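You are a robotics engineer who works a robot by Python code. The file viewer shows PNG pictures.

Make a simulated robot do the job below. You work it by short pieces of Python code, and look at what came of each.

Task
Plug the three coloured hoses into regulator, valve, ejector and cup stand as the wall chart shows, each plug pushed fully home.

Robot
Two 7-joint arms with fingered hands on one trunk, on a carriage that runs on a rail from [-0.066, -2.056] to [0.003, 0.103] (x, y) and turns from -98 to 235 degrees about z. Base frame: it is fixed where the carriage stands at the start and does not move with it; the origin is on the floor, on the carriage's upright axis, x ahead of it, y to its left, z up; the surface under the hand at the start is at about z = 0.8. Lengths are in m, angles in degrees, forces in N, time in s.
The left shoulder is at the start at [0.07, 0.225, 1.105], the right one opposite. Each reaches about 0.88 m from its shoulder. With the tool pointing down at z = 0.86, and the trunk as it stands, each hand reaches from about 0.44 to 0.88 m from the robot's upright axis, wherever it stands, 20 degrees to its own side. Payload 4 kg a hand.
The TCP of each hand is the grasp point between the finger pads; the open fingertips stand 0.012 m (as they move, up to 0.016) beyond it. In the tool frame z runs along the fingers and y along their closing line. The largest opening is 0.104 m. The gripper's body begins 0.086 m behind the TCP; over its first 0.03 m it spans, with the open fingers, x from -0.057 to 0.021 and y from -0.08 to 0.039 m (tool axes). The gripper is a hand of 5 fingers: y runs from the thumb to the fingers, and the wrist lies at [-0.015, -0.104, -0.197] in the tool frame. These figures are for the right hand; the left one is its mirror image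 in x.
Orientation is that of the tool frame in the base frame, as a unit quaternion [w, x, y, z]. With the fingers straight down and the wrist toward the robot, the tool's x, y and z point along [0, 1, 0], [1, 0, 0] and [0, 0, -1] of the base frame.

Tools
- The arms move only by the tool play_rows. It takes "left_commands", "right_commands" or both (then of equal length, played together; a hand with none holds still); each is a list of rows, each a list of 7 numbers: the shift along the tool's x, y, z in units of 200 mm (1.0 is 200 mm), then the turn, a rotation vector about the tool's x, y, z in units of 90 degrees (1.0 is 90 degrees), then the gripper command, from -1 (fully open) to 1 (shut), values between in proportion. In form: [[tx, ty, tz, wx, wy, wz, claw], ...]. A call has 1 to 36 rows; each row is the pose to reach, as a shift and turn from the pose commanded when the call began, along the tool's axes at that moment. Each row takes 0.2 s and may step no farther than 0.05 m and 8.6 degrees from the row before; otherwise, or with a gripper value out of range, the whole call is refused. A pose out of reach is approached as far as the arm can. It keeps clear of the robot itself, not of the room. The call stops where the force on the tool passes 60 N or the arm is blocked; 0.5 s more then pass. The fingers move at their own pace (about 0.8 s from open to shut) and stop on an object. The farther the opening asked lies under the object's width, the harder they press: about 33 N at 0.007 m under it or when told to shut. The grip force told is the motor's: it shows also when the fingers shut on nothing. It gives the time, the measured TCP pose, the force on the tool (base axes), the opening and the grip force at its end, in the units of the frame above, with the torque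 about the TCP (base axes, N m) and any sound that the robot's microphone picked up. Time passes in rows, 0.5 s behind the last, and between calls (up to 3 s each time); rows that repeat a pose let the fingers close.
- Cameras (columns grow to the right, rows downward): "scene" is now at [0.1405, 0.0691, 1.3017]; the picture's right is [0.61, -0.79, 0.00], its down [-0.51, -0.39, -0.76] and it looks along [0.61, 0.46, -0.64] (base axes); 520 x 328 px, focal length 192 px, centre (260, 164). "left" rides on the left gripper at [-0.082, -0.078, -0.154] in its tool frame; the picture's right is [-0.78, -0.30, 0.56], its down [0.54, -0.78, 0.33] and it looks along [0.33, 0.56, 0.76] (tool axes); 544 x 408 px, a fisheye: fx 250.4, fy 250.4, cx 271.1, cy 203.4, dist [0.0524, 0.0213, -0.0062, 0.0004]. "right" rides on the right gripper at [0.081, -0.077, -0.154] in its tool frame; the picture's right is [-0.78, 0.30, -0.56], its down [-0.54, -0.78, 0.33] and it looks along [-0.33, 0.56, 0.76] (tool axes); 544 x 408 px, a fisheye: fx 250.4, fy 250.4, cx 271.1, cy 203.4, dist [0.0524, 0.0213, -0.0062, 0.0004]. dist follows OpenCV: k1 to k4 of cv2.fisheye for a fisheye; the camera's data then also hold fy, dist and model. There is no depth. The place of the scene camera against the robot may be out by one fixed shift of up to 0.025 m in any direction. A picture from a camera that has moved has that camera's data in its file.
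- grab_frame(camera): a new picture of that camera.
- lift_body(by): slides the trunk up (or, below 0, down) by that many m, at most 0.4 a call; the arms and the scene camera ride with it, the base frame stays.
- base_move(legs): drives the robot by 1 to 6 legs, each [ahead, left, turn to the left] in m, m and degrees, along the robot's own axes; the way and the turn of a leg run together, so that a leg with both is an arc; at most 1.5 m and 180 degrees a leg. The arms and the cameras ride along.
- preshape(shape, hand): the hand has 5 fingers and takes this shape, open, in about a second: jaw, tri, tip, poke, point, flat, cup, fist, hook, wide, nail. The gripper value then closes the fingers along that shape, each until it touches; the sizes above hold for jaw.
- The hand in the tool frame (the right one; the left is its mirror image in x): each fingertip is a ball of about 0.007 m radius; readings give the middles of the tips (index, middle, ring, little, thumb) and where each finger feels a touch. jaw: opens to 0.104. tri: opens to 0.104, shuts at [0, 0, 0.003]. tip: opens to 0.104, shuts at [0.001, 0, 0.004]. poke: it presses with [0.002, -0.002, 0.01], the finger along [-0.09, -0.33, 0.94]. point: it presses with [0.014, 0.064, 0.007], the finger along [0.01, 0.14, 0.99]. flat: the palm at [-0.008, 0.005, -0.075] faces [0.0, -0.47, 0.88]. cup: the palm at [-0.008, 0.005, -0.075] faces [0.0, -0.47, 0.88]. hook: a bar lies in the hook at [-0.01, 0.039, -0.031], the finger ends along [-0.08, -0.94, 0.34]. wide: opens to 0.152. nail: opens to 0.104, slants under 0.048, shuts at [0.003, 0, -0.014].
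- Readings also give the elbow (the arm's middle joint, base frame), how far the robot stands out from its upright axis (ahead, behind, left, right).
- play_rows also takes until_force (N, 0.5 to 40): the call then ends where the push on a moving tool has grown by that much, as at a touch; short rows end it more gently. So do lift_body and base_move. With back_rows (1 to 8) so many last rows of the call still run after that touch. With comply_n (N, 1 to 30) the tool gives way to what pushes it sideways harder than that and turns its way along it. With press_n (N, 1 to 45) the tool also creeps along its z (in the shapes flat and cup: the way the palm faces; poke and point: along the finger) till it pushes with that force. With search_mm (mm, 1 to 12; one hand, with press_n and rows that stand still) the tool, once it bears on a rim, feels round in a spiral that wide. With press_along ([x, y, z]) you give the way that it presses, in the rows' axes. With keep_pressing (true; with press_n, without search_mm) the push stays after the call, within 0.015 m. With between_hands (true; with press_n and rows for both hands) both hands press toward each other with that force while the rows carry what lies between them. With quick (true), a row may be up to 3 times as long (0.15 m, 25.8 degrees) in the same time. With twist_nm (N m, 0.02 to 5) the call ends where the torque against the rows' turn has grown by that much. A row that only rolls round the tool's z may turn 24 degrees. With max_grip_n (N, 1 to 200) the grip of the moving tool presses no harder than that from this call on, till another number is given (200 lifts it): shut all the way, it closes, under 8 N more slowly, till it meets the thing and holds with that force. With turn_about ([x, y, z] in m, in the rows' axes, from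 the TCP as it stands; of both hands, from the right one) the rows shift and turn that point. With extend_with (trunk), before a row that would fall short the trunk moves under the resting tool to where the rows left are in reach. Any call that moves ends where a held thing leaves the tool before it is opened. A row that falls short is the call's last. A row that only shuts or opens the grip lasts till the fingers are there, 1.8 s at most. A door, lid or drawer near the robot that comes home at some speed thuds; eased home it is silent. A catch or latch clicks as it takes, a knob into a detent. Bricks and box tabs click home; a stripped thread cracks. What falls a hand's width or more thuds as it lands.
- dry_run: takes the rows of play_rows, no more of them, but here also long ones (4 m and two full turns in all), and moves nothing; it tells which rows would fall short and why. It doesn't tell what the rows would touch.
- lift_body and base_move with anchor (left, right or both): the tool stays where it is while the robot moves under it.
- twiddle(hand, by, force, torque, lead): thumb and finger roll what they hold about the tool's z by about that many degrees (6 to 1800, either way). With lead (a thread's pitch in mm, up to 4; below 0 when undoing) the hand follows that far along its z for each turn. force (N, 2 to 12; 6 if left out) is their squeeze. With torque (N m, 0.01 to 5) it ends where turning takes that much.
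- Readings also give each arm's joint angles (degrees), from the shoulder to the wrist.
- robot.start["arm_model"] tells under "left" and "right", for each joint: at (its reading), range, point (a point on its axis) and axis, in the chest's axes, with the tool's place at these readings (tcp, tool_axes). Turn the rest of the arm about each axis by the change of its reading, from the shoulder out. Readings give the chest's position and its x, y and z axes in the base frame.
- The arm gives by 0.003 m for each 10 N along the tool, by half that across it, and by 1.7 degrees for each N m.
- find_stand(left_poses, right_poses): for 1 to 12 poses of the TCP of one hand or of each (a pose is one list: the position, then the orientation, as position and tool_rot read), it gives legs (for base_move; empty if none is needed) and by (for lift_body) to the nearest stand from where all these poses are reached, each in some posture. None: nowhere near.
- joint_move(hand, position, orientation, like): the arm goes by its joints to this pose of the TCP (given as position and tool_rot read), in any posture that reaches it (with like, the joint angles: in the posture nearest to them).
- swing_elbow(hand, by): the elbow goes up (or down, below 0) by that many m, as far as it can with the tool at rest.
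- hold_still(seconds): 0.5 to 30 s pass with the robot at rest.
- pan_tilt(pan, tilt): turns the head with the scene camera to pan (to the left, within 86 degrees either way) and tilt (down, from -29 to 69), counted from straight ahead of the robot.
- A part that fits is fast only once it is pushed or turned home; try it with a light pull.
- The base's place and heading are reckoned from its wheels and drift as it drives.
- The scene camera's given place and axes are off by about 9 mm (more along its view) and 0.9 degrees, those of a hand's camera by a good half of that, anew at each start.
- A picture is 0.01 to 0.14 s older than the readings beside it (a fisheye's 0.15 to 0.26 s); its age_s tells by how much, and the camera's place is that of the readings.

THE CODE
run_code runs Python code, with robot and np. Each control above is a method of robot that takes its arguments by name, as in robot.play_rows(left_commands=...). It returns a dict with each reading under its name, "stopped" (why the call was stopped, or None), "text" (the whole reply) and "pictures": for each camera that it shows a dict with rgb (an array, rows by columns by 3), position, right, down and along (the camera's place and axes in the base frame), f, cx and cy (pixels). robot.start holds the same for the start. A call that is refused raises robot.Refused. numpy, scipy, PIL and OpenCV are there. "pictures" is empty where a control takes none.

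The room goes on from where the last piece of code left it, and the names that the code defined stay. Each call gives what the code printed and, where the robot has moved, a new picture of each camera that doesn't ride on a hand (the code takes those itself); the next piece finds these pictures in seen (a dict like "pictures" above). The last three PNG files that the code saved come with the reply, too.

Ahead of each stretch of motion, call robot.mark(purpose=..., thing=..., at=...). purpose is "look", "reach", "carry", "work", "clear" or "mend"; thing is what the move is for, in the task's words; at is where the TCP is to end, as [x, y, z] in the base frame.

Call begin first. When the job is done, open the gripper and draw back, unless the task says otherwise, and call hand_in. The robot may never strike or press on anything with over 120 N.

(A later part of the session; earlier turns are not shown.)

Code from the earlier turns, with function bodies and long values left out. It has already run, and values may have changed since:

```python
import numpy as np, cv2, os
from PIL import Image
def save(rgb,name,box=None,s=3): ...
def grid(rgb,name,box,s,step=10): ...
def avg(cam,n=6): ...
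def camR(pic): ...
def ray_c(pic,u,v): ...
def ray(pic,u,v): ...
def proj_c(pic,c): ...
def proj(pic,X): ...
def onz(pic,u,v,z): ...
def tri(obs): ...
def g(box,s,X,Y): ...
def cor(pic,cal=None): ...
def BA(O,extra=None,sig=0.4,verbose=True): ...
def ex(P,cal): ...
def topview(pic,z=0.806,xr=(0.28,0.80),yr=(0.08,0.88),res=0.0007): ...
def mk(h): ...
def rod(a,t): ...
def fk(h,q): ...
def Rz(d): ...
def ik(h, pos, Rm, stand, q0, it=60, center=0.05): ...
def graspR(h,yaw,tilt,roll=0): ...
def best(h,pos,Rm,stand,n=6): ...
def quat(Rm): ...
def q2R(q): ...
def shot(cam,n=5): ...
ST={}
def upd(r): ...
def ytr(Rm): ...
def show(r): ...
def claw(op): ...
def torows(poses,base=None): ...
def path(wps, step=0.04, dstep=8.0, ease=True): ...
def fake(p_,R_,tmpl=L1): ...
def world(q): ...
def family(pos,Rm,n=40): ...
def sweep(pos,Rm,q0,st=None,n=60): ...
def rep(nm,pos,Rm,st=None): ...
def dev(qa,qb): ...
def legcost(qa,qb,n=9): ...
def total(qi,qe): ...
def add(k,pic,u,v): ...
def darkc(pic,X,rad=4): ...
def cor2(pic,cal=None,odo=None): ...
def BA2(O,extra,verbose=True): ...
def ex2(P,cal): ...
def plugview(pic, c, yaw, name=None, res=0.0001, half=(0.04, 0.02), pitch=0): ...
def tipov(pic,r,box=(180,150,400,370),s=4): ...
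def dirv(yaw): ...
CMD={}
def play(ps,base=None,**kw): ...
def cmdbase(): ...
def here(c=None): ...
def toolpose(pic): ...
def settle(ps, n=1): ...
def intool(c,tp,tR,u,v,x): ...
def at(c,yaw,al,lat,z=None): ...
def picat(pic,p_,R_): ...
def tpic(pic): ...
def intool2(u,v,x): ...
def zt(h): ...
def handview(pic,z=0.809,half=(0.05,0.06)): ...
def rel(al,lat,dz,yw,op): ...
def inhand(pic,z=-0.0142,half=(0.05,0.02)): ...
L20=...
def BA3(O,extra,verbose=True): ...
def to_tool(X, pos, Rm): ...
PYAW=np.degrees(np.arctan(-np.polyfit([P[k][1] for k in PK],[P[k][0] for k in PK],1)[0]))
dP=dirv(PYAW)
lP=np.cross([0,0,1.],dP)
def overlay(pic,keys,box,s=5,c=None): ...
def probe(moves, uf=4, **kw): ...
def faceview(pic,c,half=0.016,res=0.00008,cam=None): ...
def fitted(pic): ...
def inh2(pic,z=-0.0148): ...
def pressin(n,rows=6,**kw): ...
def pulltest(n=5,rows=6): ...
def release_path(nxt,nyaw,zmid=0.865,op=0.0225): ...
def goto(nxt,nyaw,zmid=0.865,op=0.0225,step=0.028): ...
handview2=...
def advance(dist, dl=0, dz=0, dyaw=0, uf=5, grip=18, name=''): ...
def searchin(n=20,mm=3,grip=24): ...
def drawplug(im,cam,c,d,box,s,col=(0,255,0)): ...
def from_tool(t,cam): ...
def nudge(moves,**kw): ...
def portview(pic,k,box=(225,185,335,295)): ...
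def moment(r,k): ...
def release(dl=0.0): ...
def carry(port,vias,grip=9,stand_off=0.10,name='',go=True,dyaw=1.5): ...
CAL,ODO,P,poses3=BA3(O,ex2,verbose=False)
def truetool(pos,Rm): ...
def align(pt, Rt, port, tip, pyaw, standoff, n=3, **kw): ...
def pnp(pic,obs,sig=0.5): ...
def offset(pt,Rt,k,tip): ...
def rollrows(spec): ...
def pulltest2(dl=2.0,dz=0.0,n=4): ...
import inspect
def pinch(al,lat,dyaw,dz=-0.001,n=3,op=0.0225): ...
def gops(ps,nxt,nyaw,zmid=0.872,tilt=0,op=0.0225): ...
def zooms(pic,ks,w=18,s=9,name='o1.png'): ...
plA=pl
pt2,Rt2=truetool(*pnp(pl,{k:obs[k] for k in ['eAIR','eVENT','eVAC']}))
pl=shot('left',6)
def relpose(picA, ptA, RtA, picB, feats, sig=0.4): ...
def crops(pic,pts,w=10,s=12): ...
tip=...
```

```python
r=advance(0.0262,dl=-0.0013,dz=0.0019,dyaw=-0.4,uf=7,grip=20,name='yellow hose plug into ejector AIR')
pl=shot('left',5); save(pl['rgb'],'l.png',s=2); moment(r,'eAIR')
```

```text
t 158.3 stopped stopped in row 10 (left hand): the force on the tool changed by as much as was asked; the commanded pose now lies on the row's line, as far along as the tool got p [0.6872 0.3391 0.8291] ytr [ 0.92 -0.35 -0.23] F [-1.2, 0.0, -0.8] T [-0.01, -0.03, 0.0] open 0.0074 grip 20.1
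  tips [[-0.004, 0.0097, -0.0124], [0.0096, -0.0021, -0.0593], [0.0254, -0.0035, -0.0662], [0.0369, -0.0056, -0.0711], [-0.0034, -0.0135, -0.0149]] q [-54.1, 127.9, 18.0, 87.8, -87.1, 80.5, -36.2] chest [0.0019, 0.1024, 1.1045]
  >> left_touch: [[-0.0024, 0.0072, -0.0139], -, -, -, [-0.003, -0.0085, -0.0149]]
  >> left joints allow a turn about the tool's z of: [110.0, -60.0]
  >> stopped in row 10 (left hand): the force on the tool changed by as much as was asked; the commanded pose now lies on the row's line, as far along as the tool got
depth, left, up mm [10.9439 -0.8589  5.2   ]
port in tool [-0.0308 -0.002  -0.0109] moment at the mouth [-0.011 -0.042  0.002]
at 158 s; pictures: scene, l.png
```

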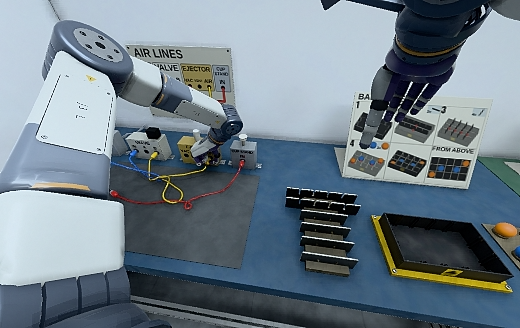

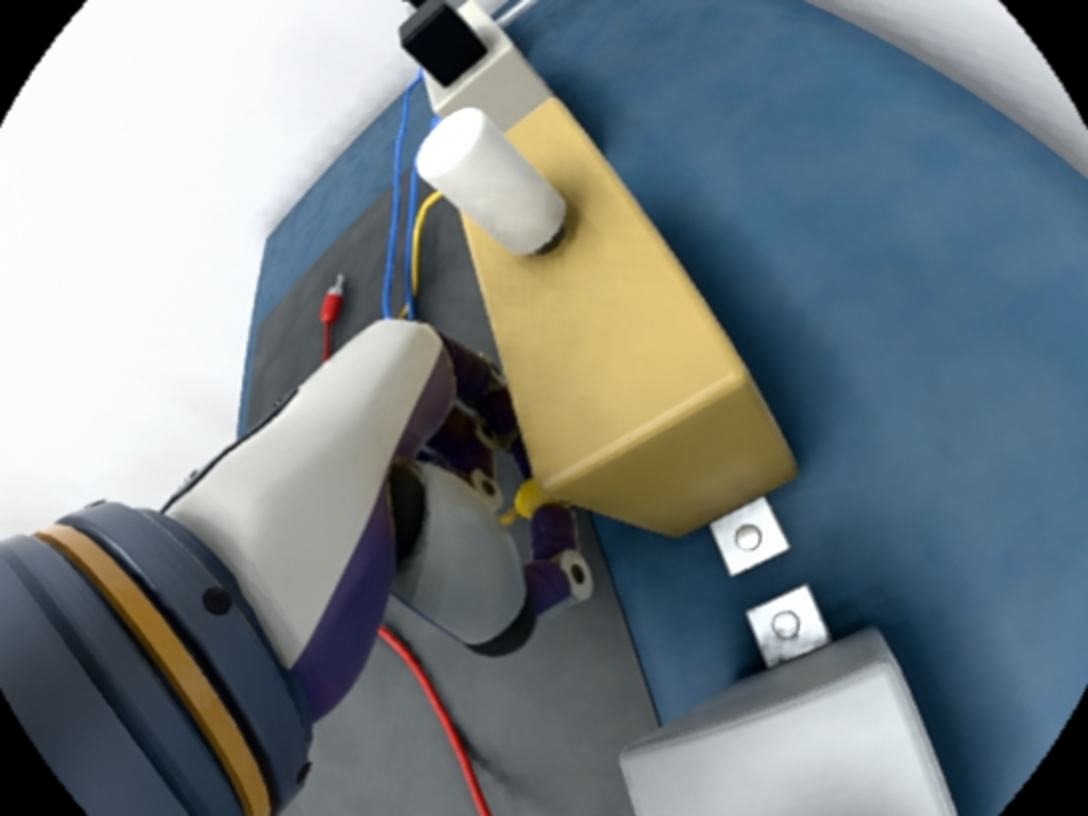

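```python
robot.mark(purpose='work',thing='yellow hose plug into ejector AIR',at=(ST['p']+0.007*dP).tolist())
r=nudge([(0.5,-0.3,-0.2),(1,-0.8,-0.4),(1.5,-1.3,-0.6),(2,-1.6,-0.8),(2,-1.8,-0.8),(2,-1.8,-0.8),(2,-1.8,-0.8),(2,-1.8,-0.8)],press_n=20,press_along=(ST['R'].T@dP).tolist(),max_grip_n=26)
moment(r,'eAIR')
pl=shot('left',5); save(pl['rgb'],'l.png',(170,150,400,340),s=4)
```

```text
t 160.3 stopped None p [0.694  0.3385 0.8281] ytr [ 1.15 -0.34  0.12] F [-19.1, 1.7, 1.1] T [0.01, -0.27, 0.11] open 0.0078 grip 26.1
  tips [[-0.003, 0.0106, -0.0142], [0.0096, -0.0021, -0.0593], [0.0254, -0.0035, -0.0662], [0.0369, -0.0056, -0.0711], [-0.0005, -0.0118, -0.0154]] q [-56.1, 129.2, 18.8, 84.8, -85.9, 80.2, -37.3] chest [0.0008, 0.1025, 1.1037]
  >> left_mean force: [-17.16, 0.78, 1.21]
  >> left_touch: [[-0.0027, 0.0068, -0.0144], -, -, -, [-0.002, -0.0082, -0.0165]]
  >> right_mean force: [0.0, 0.17, -0.15]
  >> left joints allow a turn about the tool's z of: [110.0, -40.0]
  >> heard: snap
moved mm [ 6.8152 -0.3907 -1.    ]
port in tool [-0.0225 -0.0011 -0.0105] moment at the mouth [ 0.028 -0.046  0.084]
at 160 s; pictures: scene, l.png
```

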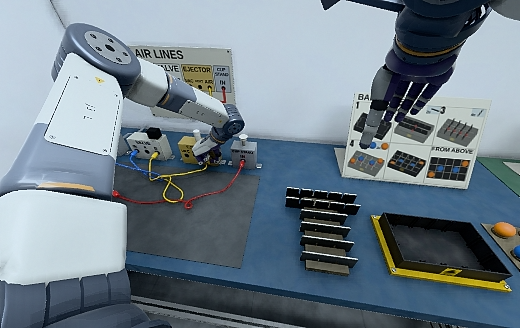

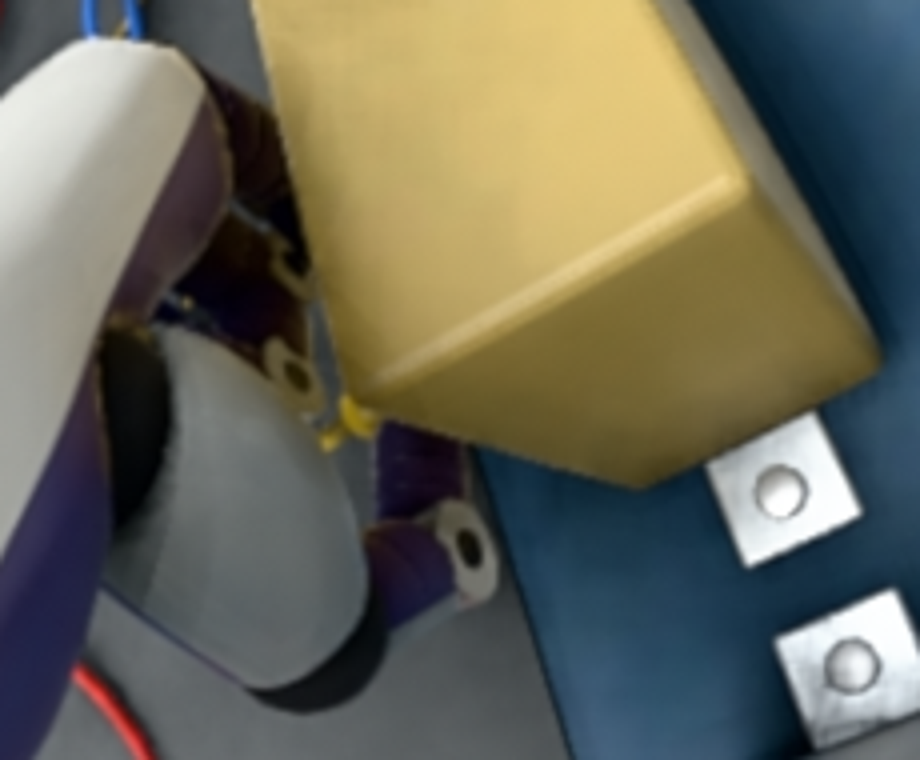

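```python
robot.mark(purpose='work',thing='yellow hose plug in ejector AIR (light pull)',at=(ST['p']-0.002*dP).tolist())
r=pulltest2(1.8,0.3)
moment(r,'eAIR')
pl=shot('left',5); save(pl['rgb'],'l.png',s=2)
sc=shot('scene',6); Image.fromarray(topview(cor2(sc),0.807)).save('top.png')
Image.fromarray(plugview(sc,(0.526,0.607,0.8095),66,half=(0.05,0.03),res=0.00015)).save('pv.png')
```

```text
t 161.7 stopped None p [0.6922 0.3383 0.8291] ytr [ 0.92 -0.23 -0.11] F [4.3, -0.9, 0.2] T [0.0, 0.04, -0.02] open 0.0077 grip 26.1
  tips [[-0.003, 0.0106, -0.0142], [0.0096, -0.0021, -0.0593], [0.0254, -0.0035, -0.0662], [0.0369, -0.0056, -0.0711], [-0.0027, -0.0127, -0.0156]] q [-54.5, 128.5, 18.0, 86.8, -86.6, 80.2, -36.7] chest [0.0047, 0.1024, 1.1039]
  >> left_mean force: [6.47, -0.21, -0.37]
  >> left_touch: [[-0.0033, 0.0067, -0.014], -, -, -, [-0.0028, -0.0088, -0.017]]
  >> right_mean force: [0.0, 0.14, -0.01]
  >> left joints allow a turn about the tool's z of: [110.0, -50.0]
moved mm [-1.793  -0.2552  1.    ]
port in tool [-0.0247 -0.0004 -0.0119] moment at the mouth [-0.011 -0.006  0.002]
at 162 s; pictures: scene, l.png, top.png, pv.png
```

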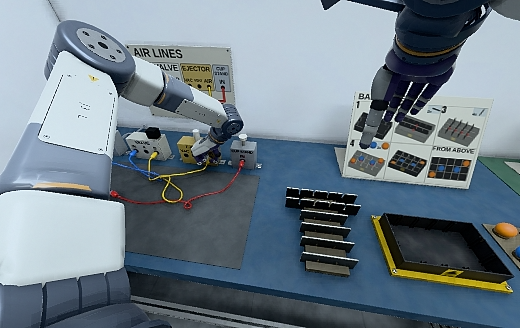

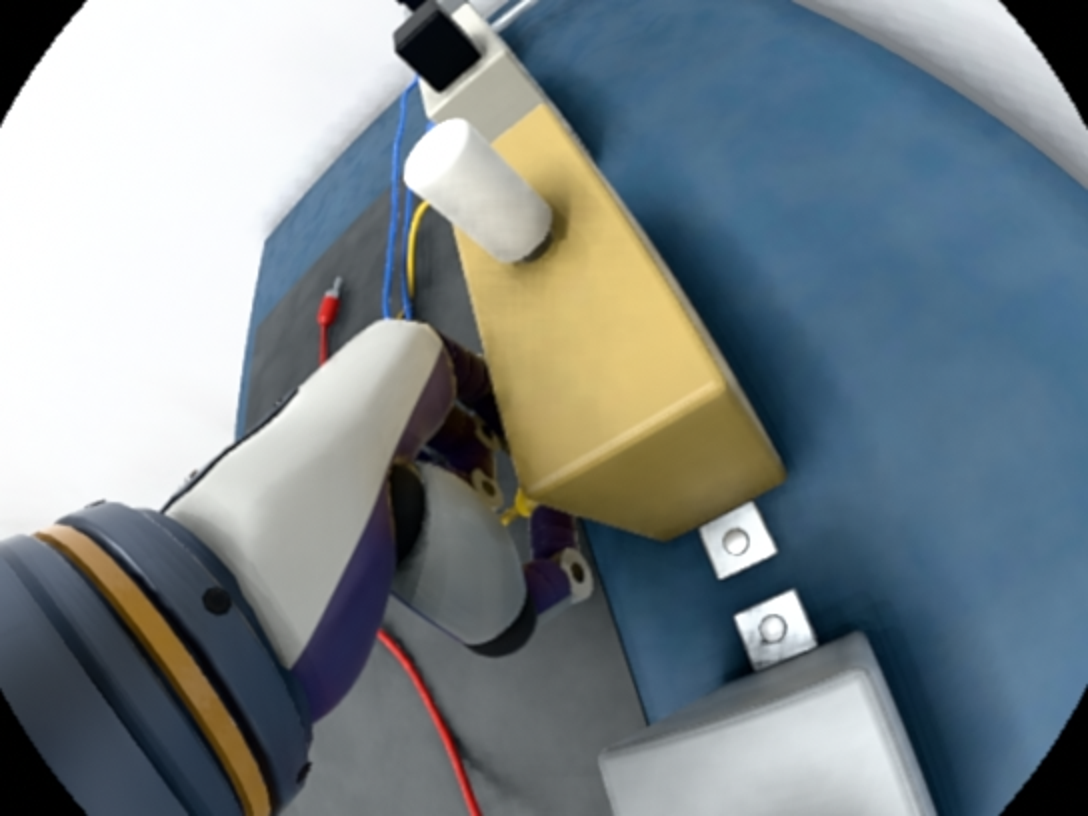

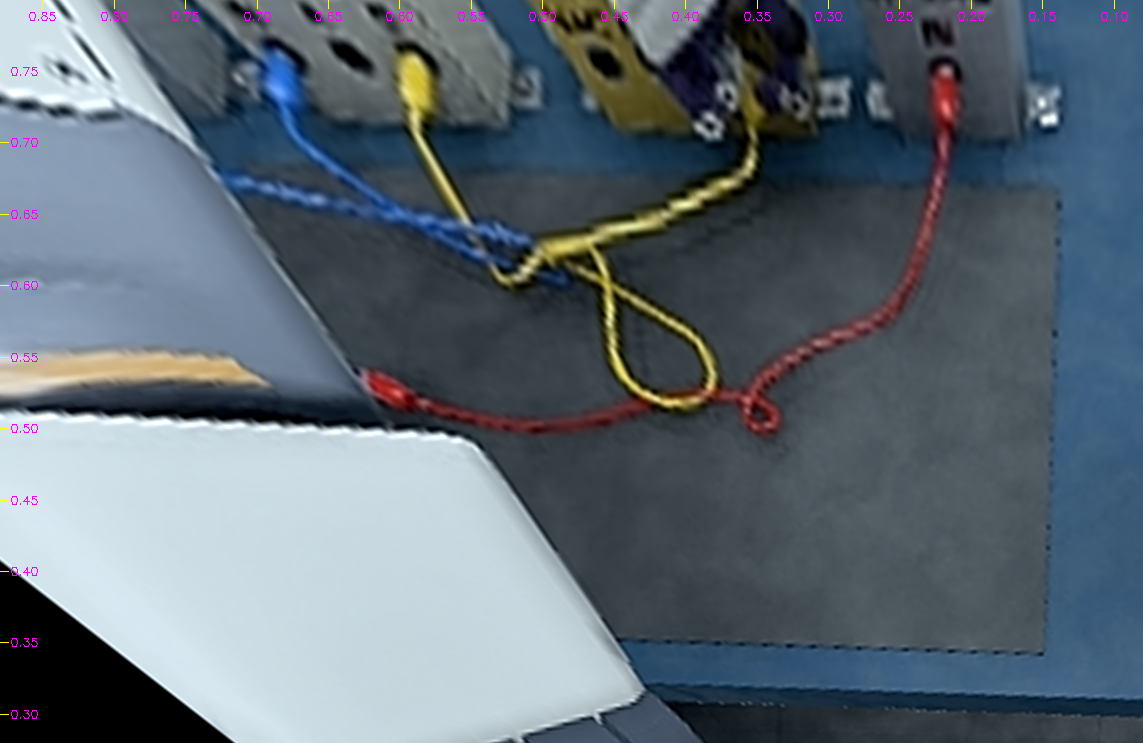

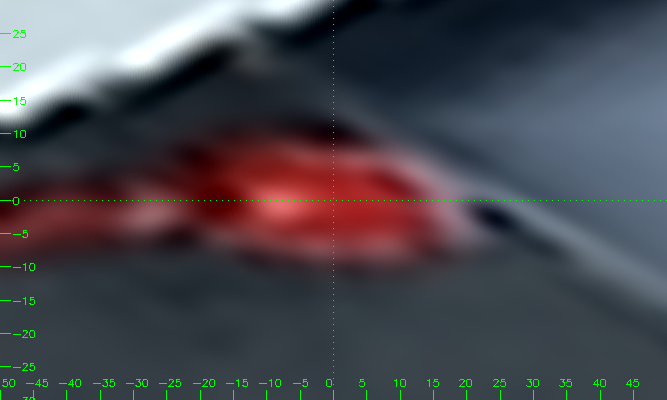

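```python
ps=release(0.0)
nxt=at((0.5265,0.6065,0),66,-0.0065,0,0.834); ps2=gops(ps,nxt,66,zmid=0.88,tilt=3)
d=robot.dry_run(left_commands=torows(ps+ps2))['text']; print(len(ps2),d); assert d.startswith('every row')
robot.mark(purpose='clear',thing='yellow hose plug in ejector AIR',at=ps[-1][0].tolist())
CMD['ok']=False
r=play(ps)
plB=shot('left',4)
if r['stopped'] is None:
    robot.mark(purpose='reach',thing='red hose plug',at=nxt.tolist())
    r=play(ps2,cmdbase())
pl=shot('left',4); Image.fromarray(np.hstack([cv2.resize(q['rgb'],None,fx=1.6,fy=1.6,interpolation=cv2.INTER_CUBIC) for q in (plB,pl)])).save('l.png'); Image.fromarray(handview2(pl,half=(0.05,0.06))).save('hv.png')
sc=shot('scene',6); Image.fromarray(topview(cor2(sc),0.807)).save('top.png')
```

```text
13 every row is in reach
left fingertips at the last pose, as now bent (base frame): [[0.513, 0.608, 0.847], [0.519, 0.592, 0.892], [0.514, 0.577, 0.899], [0.51, 0.565, 0.904], [0.534, 0.599, 0.849]]
t 163.2 stopped None p [0.6509 0.3388 0.8606] ytr [ 0.92 -0.12 -0.11] F [0.2, 0.7, 0.8] T [0.0, 0.01, -0.03] open 0.0396 grip 0.1
  tips [[-0.0019, 0.0262, -0.0146], [0.0089, -0.0036, -0.048], [0.0252, -0.008, -0.057], [0.0359, -0.0079, -0.0622], [-0.0021, -0.027, -0.0145]] q [-43.3, 125.3, 13.9, 97.9, -88.2, 84.9, -32.5] chest [0.0044, 0.1037, 1.1046]
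  >> left joints allow a turn about the tool's z of: [110.0, -270.0]
t 166.2 stopped None p [0.5212 0.6012 0.8336] ytr [66.01  0.16  0.03] F [-0.5, 0.4, -0.7] T [-0.02, -0.03, 0.0] open 0.0232 grip 0.1
  tips [[-0.0024, 0.019, -0.0143], [0.0088, -0.0037, -0.0464], [0.0252, -0.0071, -0.0547], [0.0369, -0.0082, -0.0611], [-0.0019, -0.0185, -0.0149]] q [4.5, 110.9, -48.3, 82.8, -70.6, 88.6, -17.3] chest [0.0031, 0.1018, 1.1041]
  >> left joints allow a turn about the tool's z of: [270.0, -360.0]
at 166 s; pictures: scene, l.png, hv.png, top.png
```

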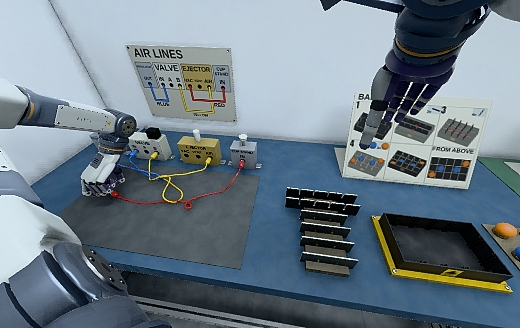

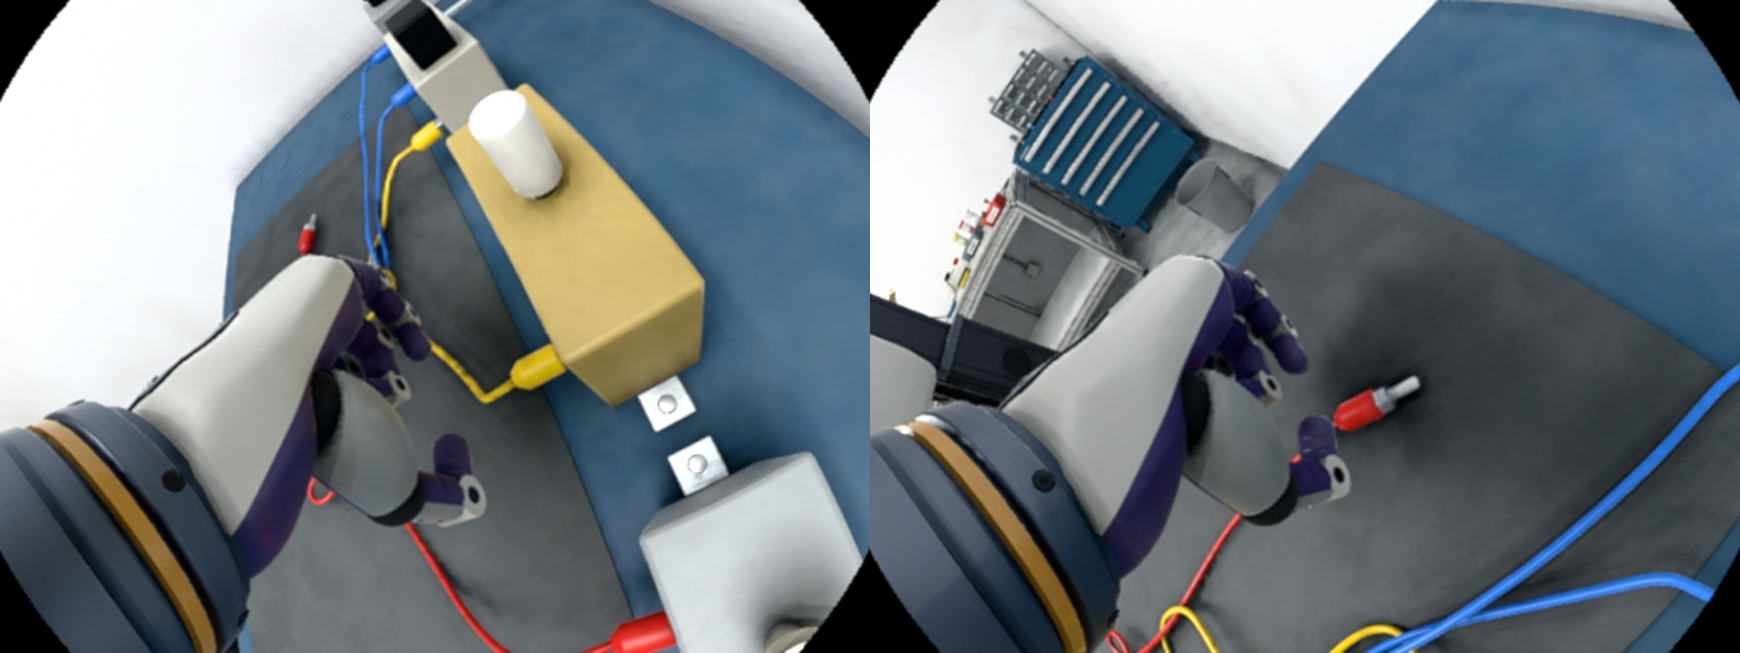

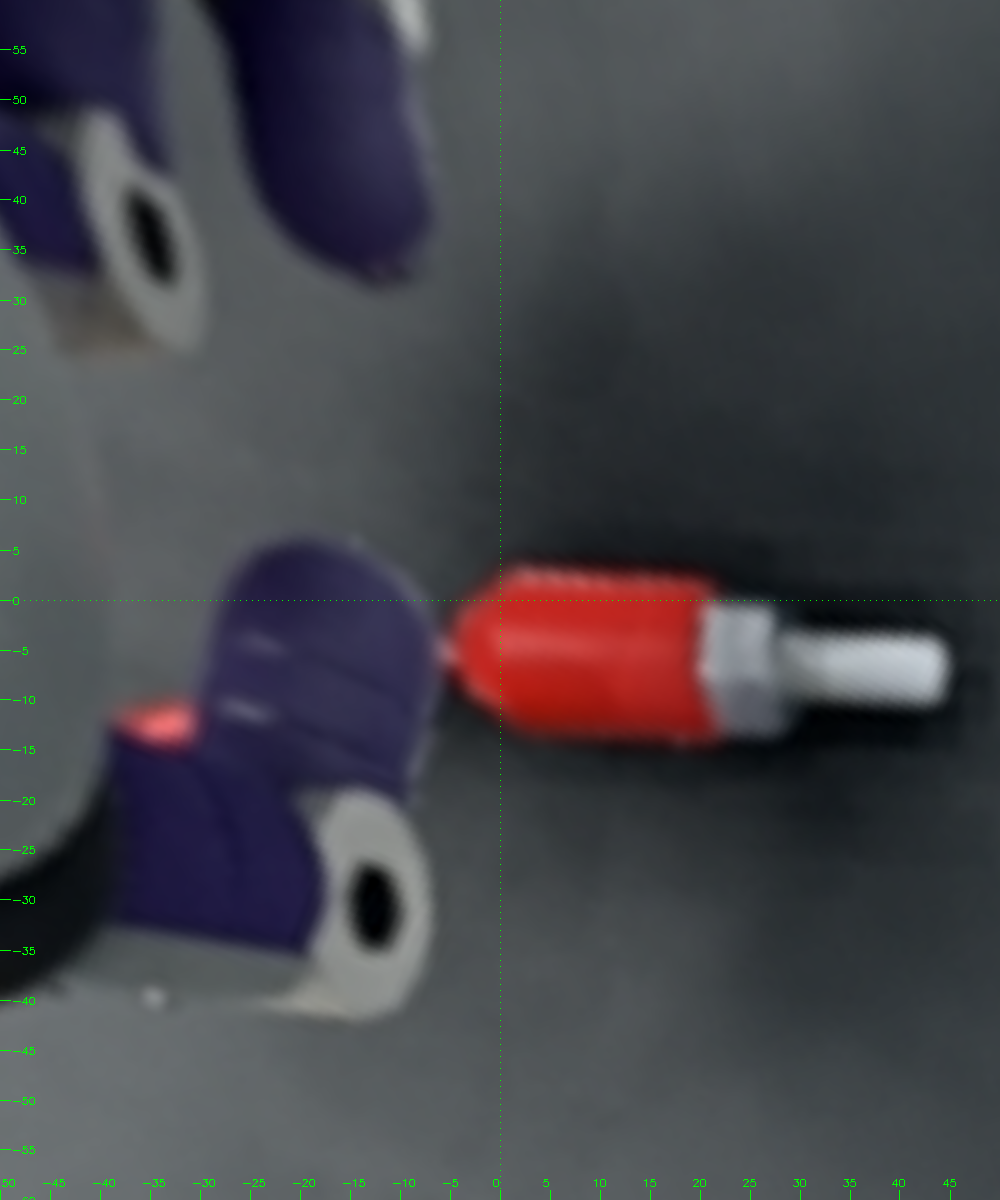

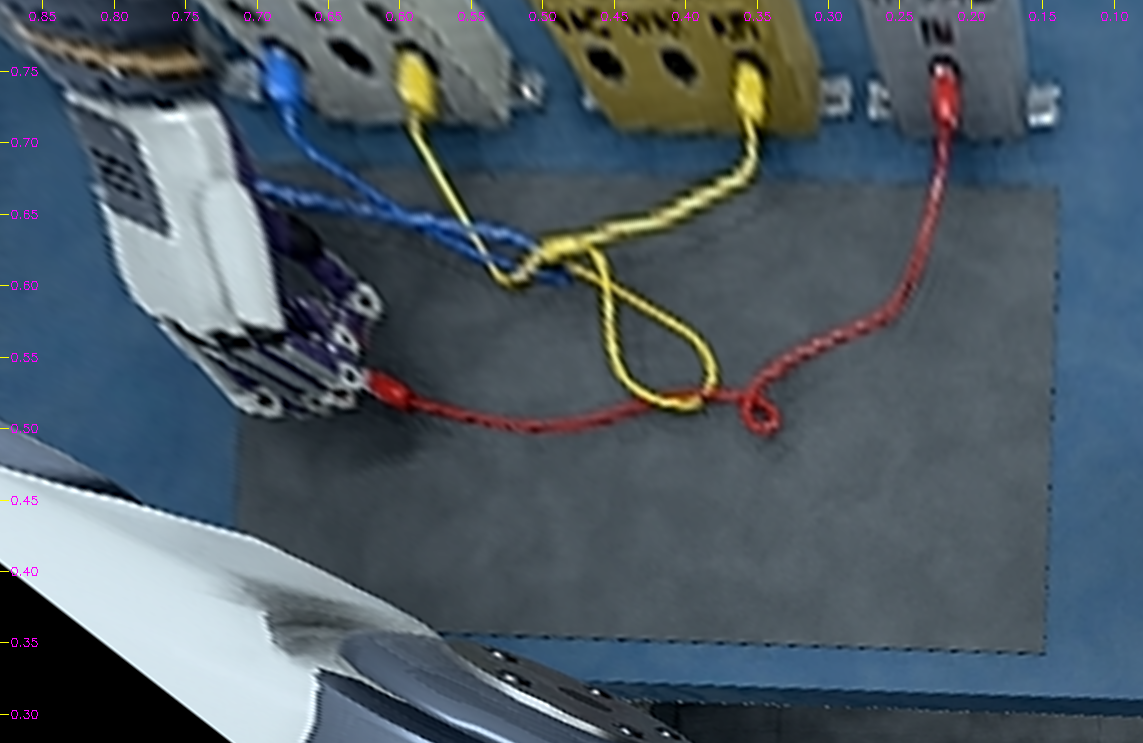

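```python
def ymask(im):
    h=cv2.cvtColor(im,cv2.COLOR_RGB2HSV); return ((h[...,0]>18)&(h[...,0]<35)&(h[...,1]>90)&(h[...,2]>70))|((h[...,0]>100)&(h[...,0]<115)&(h[...,1]>150)&(h[...,2]>130))
out=[]
for z in (0.81,0.82,0.83,0.84):
    A,B,C=[topview(cor2(q),z,xr=(0.48,0.72),yr=(0.30,0.60),res=0.0005) for q in (sc,plB,pl)]
    out.append(np.dstack([ymask(A),ymask(B),ymask(C)]).astype(np.uint8)*255); out[-1]=np.maximum(out[-1],A//4); cv2.putText(out[-1],str(z),(250,460),0,0.7,(255,255,255))
Image.fromarray(np.vstack([np.hstack(out[:2]),np.hstack(out[2:])])).save('o1.png')
grid(sc['rgb'],'sc2.png',(125,145,225,215),11)
```

```text
at 166 s; pictures: o1.png, sc2.png
```

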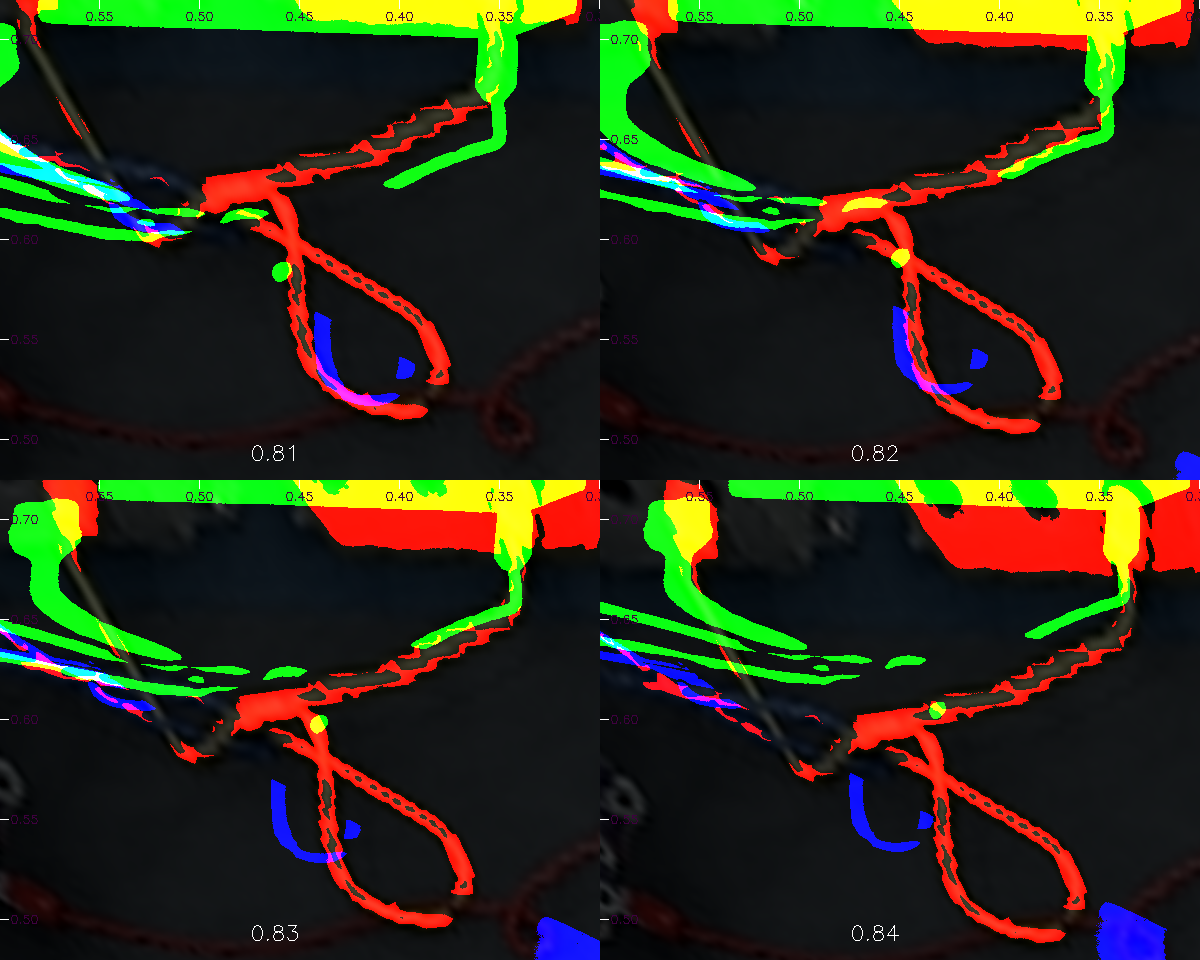

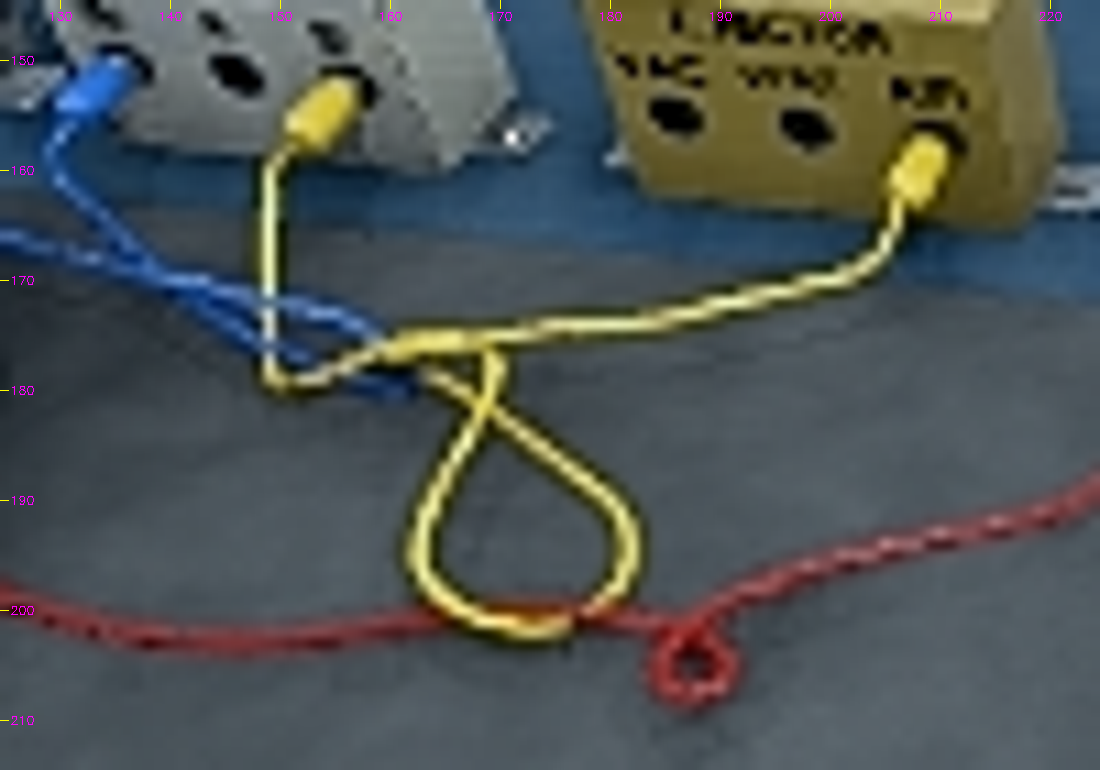

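```python
pb=ST['p'].copy(); y0=ytr(ST['R'])[0]; co=claw(0.0225)
W=[(0.002,-0.003,0.826,-1.2),(0.0037,-0.005,0.816,-2.2),(0.004,-0.0053,0.806,-2.3),(0.004,-0.0053,0.8005,-2.3),(0.004,-0.0053,0.799,-2.3)]
ps=[(at(pb,y0,a_,l_,z_),graspR('left',y0+dy,0,0),co) for a_,l_,z_,dy in W]
robot.mark(purpose='reach',thing='red hose plug',at=ps[-1][0].tolist())
r=play(ps,(ST['p'],ST['R']))
pl=shot('left',4); Image.fromarray(handview2(pl,half=(0.05,0.04))).save('hv.png')
```

```text
t 167.5 stopped None p [0.5282 0.6022 0.7986] ytr [63.91 -0.06 -0.1 ] F [0.1, -0.1, 0.0] T [0.04, 0.0, -0.02] open 0.0232 grip 0.0
  tips [[-0.0024, 0.019, -0.0143], [0.0088, -0.0037, -0.0464], [0.0252, -0.0071, -0.0547], [0.0369, -0.0082, -0.0611], [-0.0019, -0.0185, -0.0149]] q [2.3, 105.6, -46.2, 80.0, -74.5, 87.3, -17.8] chest [0.0031, 0.1018, 1.1041]
  >> left joints allow a turn about the tool's z of: [270.0, -360.0]
at 168 s; pictures: scene, hv.png
```

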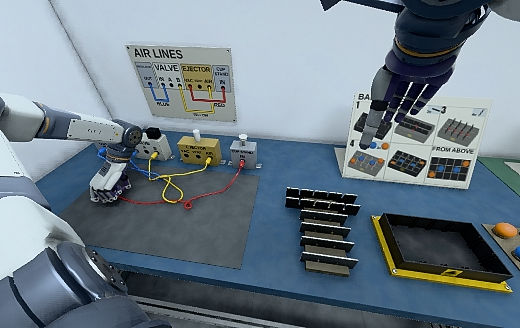

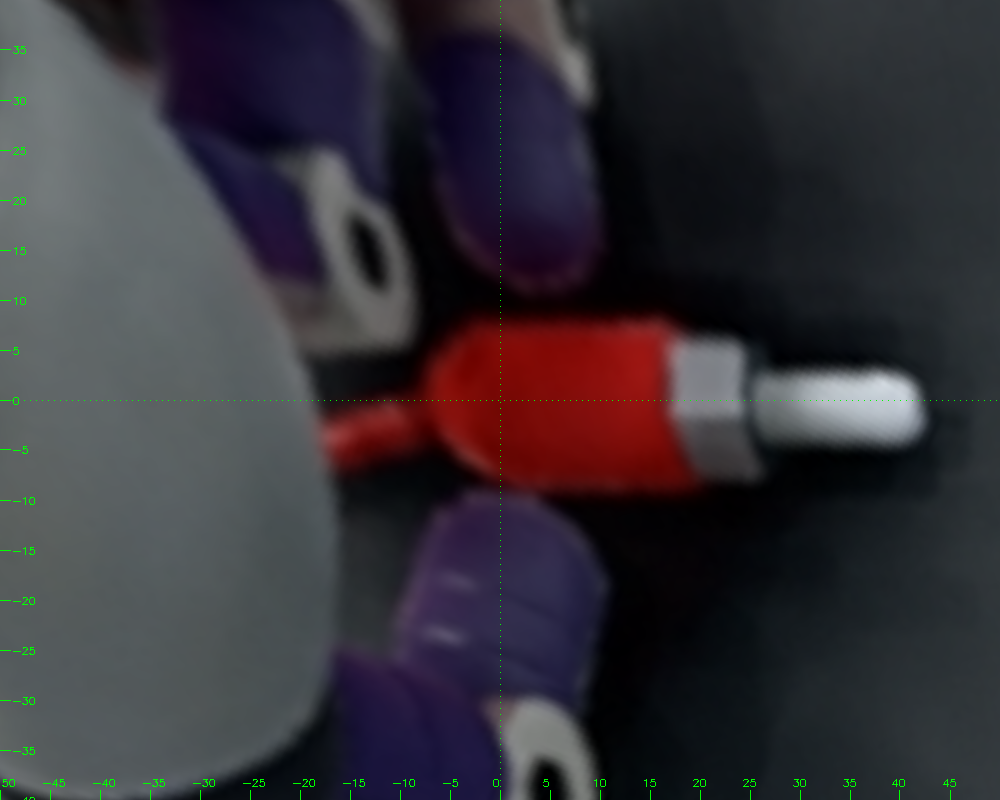

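```python
robot.mark(purpose='reach',thing='red hose plug',at=at(ST['p'],63.9,0.0015,-0.0003,0.795).tolist())
r=pinch(0.0015,-0.0003,-0.3,dz=-0.0012,n=3)
pl=shot('left',4); Image.fromarray(handview2(pl,half=(0.05,0.04))).save('hv.png')
def carry2(port,vias,up=0.0,dyaw=2.5,go=False,name='',grip=9):
    pre=P[port]-0.10*dP+[0,0,-0.012+up]+0.001*lP
    p0=ST['p'].copy(); a=ytr(ST['R']); CMD['ok']=False
    lift=[(p0+[0,0,dz],ST['R'],1.0) for dz in (0.004,0.011)]
    w=[[*(p0+[0,0,0.011]),*a,1]]+[[*v[:4],v[4],0,1] for v in vias]+[[*pre,PYAW+dyaw,0,0,1]]
    ps=lift+settle(path(w,step=0.025,dstep=7),2)
    fin=[(P[port]-0.022*dP+[0,0,-0.012],ps[-1][1],1.0)]
    d=robot.dry_run(left_commands=torows(ps+fin))['text'].split('\n')[0]; print(len(ps),d)
    if d.startswith('every row') and go:
        robot.mark(purpose='carry',thing=name,at=pre.tolist()); return play(ps,max_grip_n=grip)
vias=[(0.533,0.590,0.838,59,1),(0.555,0.525,0.862,38,3),(0.590,0.460,0.853,13,2)]
carry2('eVAC',vias,up=0.005)
```

```text
t 169.2 stopped None p [0.5266 0.6034 0.7942] ytr [63.34  0.06  0.1 ] F [-1.5, 1.0, 1.4] T [0.0, -0.02, -0.03] open 0.014 grip 4.8
  tips [[-0.0032, 0.0131, -0.0146], [0.0079, -0.0039, -0.0492], [0.0254, -0.0066, -0.056], [0.0362, -0.0081, -0.0634], [-0.0023, -0.0153, -0.0156]] q [2.1, 105.2, -46.2, 79.8, -75.1, 87.0, -18.0] chest [0.0027, 0.1016, 1.1041]
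  >> left_mean force: [-1.11, 0.44, 2.56]
  >> left_touch: [[-0.0051, 0.0129, -0.0096], -, -, -, [-0.0037, -0.0081, -0.015]]
  >> right_mean force: [-0.08, 0.21, -0.09]
  >> left joints allow a turn about the tool's z of: [270.0, -360.0]
15 every row is in reach
at 169 s; pictures: scene, hv.png
```

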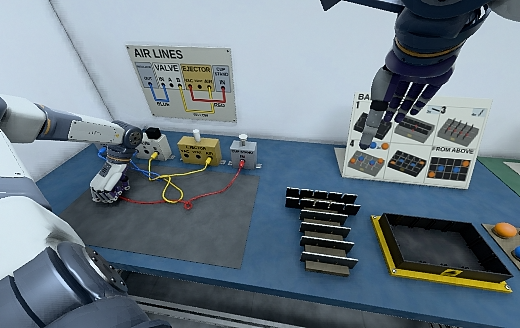

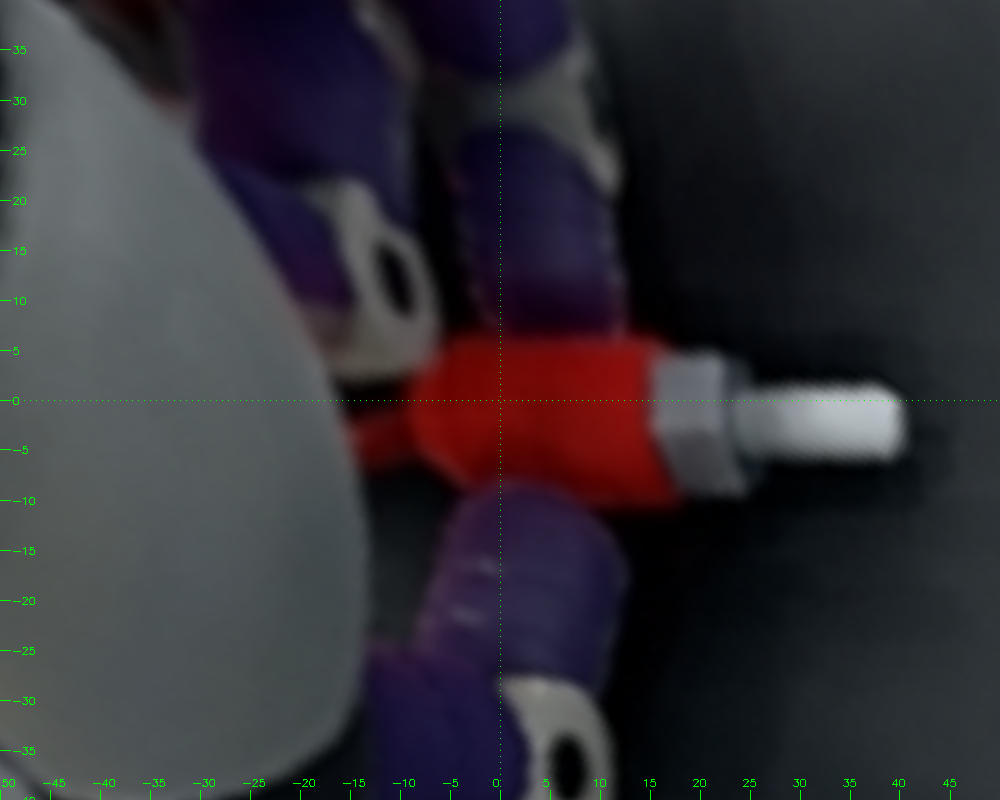

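```python
def carry2(port,vias,up=0.0,dyaw=2.5,go=False,name='',grip=9):
    pre=P[port]-0.10*dP+[0,0,-0.012+up]+0.001*lP
    p0=ST['p'].copy(); a=ytr(ST['R']); CMD['ok']=False
    lift=[(p0+[0,0,dz],ST['R'],1.0) for dz in (0.0007,0.0018,0.005,0.011)]
    w=[[*(p0+[0,0,0.011]),*a,1]]+[[*v[:4],v[4],0,1] for v in vias]+[[*pre,PYAW+dyaw,0,0,1]]
    ps=lift+settle(path(w,step=0.025,dstep=7),2)
    d=robot.dry_run(left_commands=torows(ps))['text'].split('\n')[0]; print(len(ps),d)
    if d.startswith('every row') and go:
        robot.mark(purpose='carry',thing=name,at=pre.tolist()); return play(ps,max_grip_n=grip)
r=carry2('eVAC',vias,up=0.005,go=True,name='red hose plug to ejector VAC')
pl=shot('left',6); save(pl['rgb'],'l.png',s=2); Image.fromarray(inh2(pl,-0.0115)).save('ih.png'); plA=pl
zooms(pl,['eVAC','eVENT','e_tl','e_btl','e_tr','v_tr','v_br','v_screw'])
```

```text
17 every row is in reach
t 173.1 stopped None p [0.6217 0.4382 0.8318] ytr [ 0.92 -0.   -0.11] F [0.2, -0.1, 0.0] T [0.0, -0.03, 0.01] open 0.0103 grip 9.2
  tips [[-0.0045, 0.0108, -0.0137], [0.0072, -0.0024, -0.0588], [0.0258, -0.0046, -0.0642], [0.0364, -0.0057, -0.0698], [-0.0024, -0.0138, -0.0149]] q [-24.0, 106.3, -2.3, 102.9, -105.2, 88.8, -38.3] chest [0.003, 0.1018, 1.1041]
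  >> left_touch: [[-0.0041, 0.0066, -0.0139], -, -, -, [-0.0032, -0.0082, -0.0153]]
  >> left joints allow a turn about the tool's z of: [230.0, -240.0]
eVAC 393.7 181.2
eVENT 432.4 246.9
e_tl 354.1 108.3
e_btl 436.6 55.9
e_tr 519.2 407.4
v_tr 302.8 48.9
v_br 346.7 120.7
v_screw 375.5 113.7
at 173 s; pictures: scene, l.png, ih.png, o1.png
```

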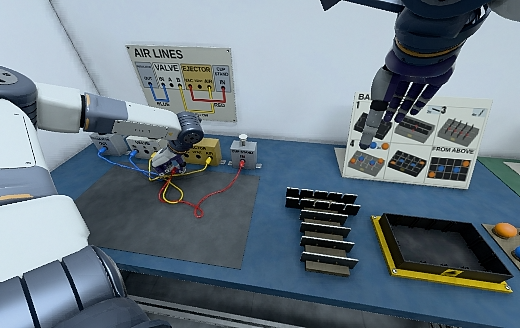

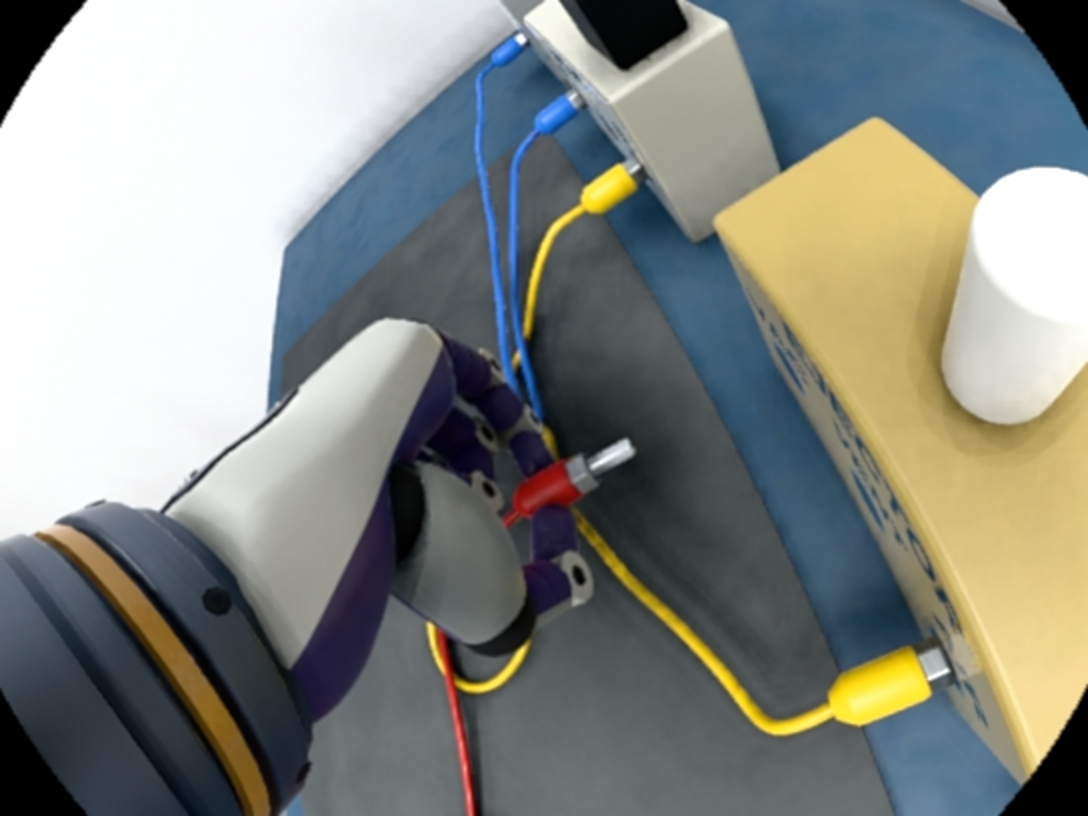

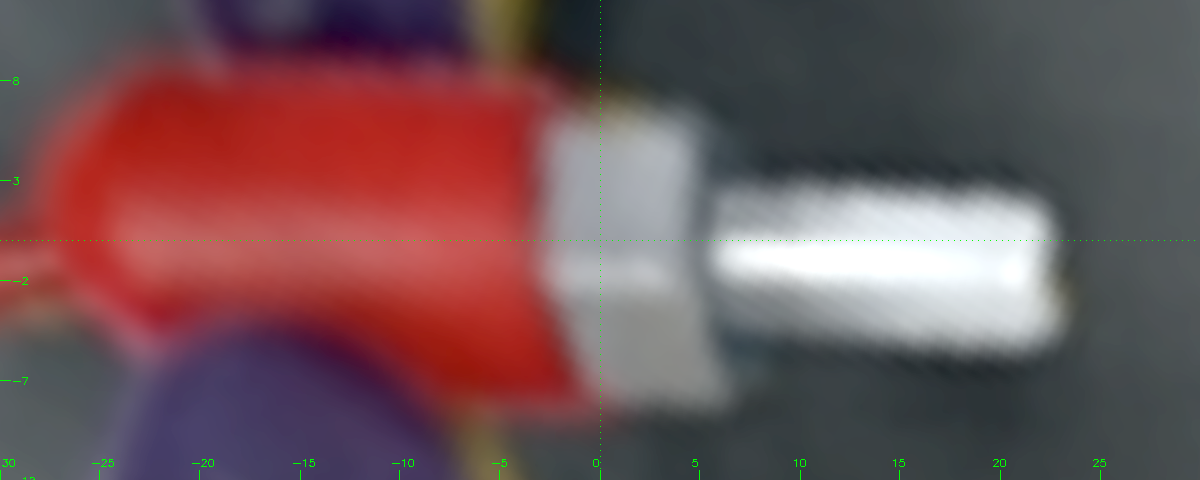

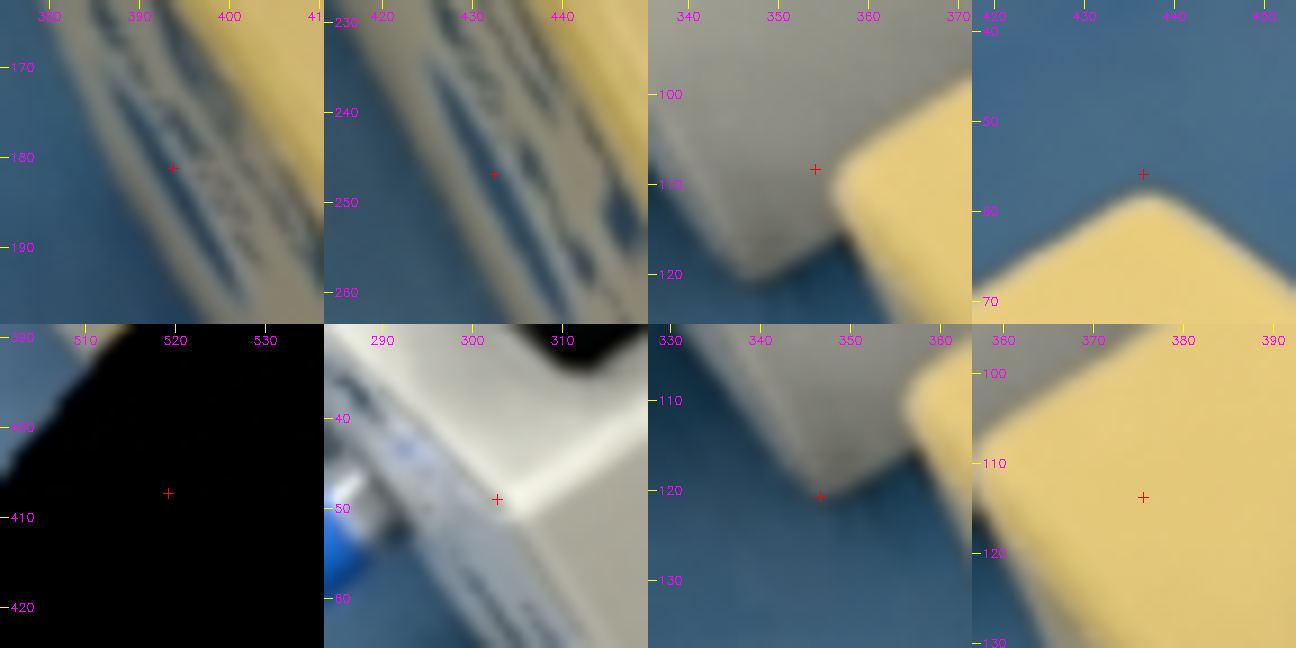

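```python
obs={'eVAC':(393.8,183.2),'eVENT':(433.0,249.2),'e_tl':(356,109.7),'e_btl':(437,57.7),'v_tr':(304,50.2),'v_br':(347.5,121.5)}
cp,cR=pnp(pl,obs); pt2,Rt2=truetool(cp,cR); print(pt2,ST['p'])
tip=[-0.0397,-0.0016,-0.0115]; offset(pt2,Rt2,'eVAC',tip)
camA=dict(cor2(pl)); camA.update(position=cp,right=cR[:,0],down=cR[:,1],along=cR[:,2])
circ=[P[k]+0.0095*(np.cos(a)*lP+np.sin(a)*np.array([0,0,1.])) for k in ('eVAC','eVENT','eAIR') for a in np.arange(4)*np.pi/2]
Image.fromarray(overlay(pl,circ,(375,160,495,360),6,c=camA)).save('o1.png')
```

```text
pnp shift mm [0.2918 1.0106 0.392 ] res [[0.5, -0.2], [-0.2, -0.3], [-1.2, 0.6], [0.6, 0.1], [-0.6, -0.0], [-0.4, 0.3]]
[0.6222 0.4376 0.8332] [0.6217 0.4382 0.8318]
tip to port: ahead, left, up mm [57.2794 -1.3592 -5.2583] hand ytr [ 1.1841  0.0948 -0.1909]
at 173 s; pictures: o1.png
```

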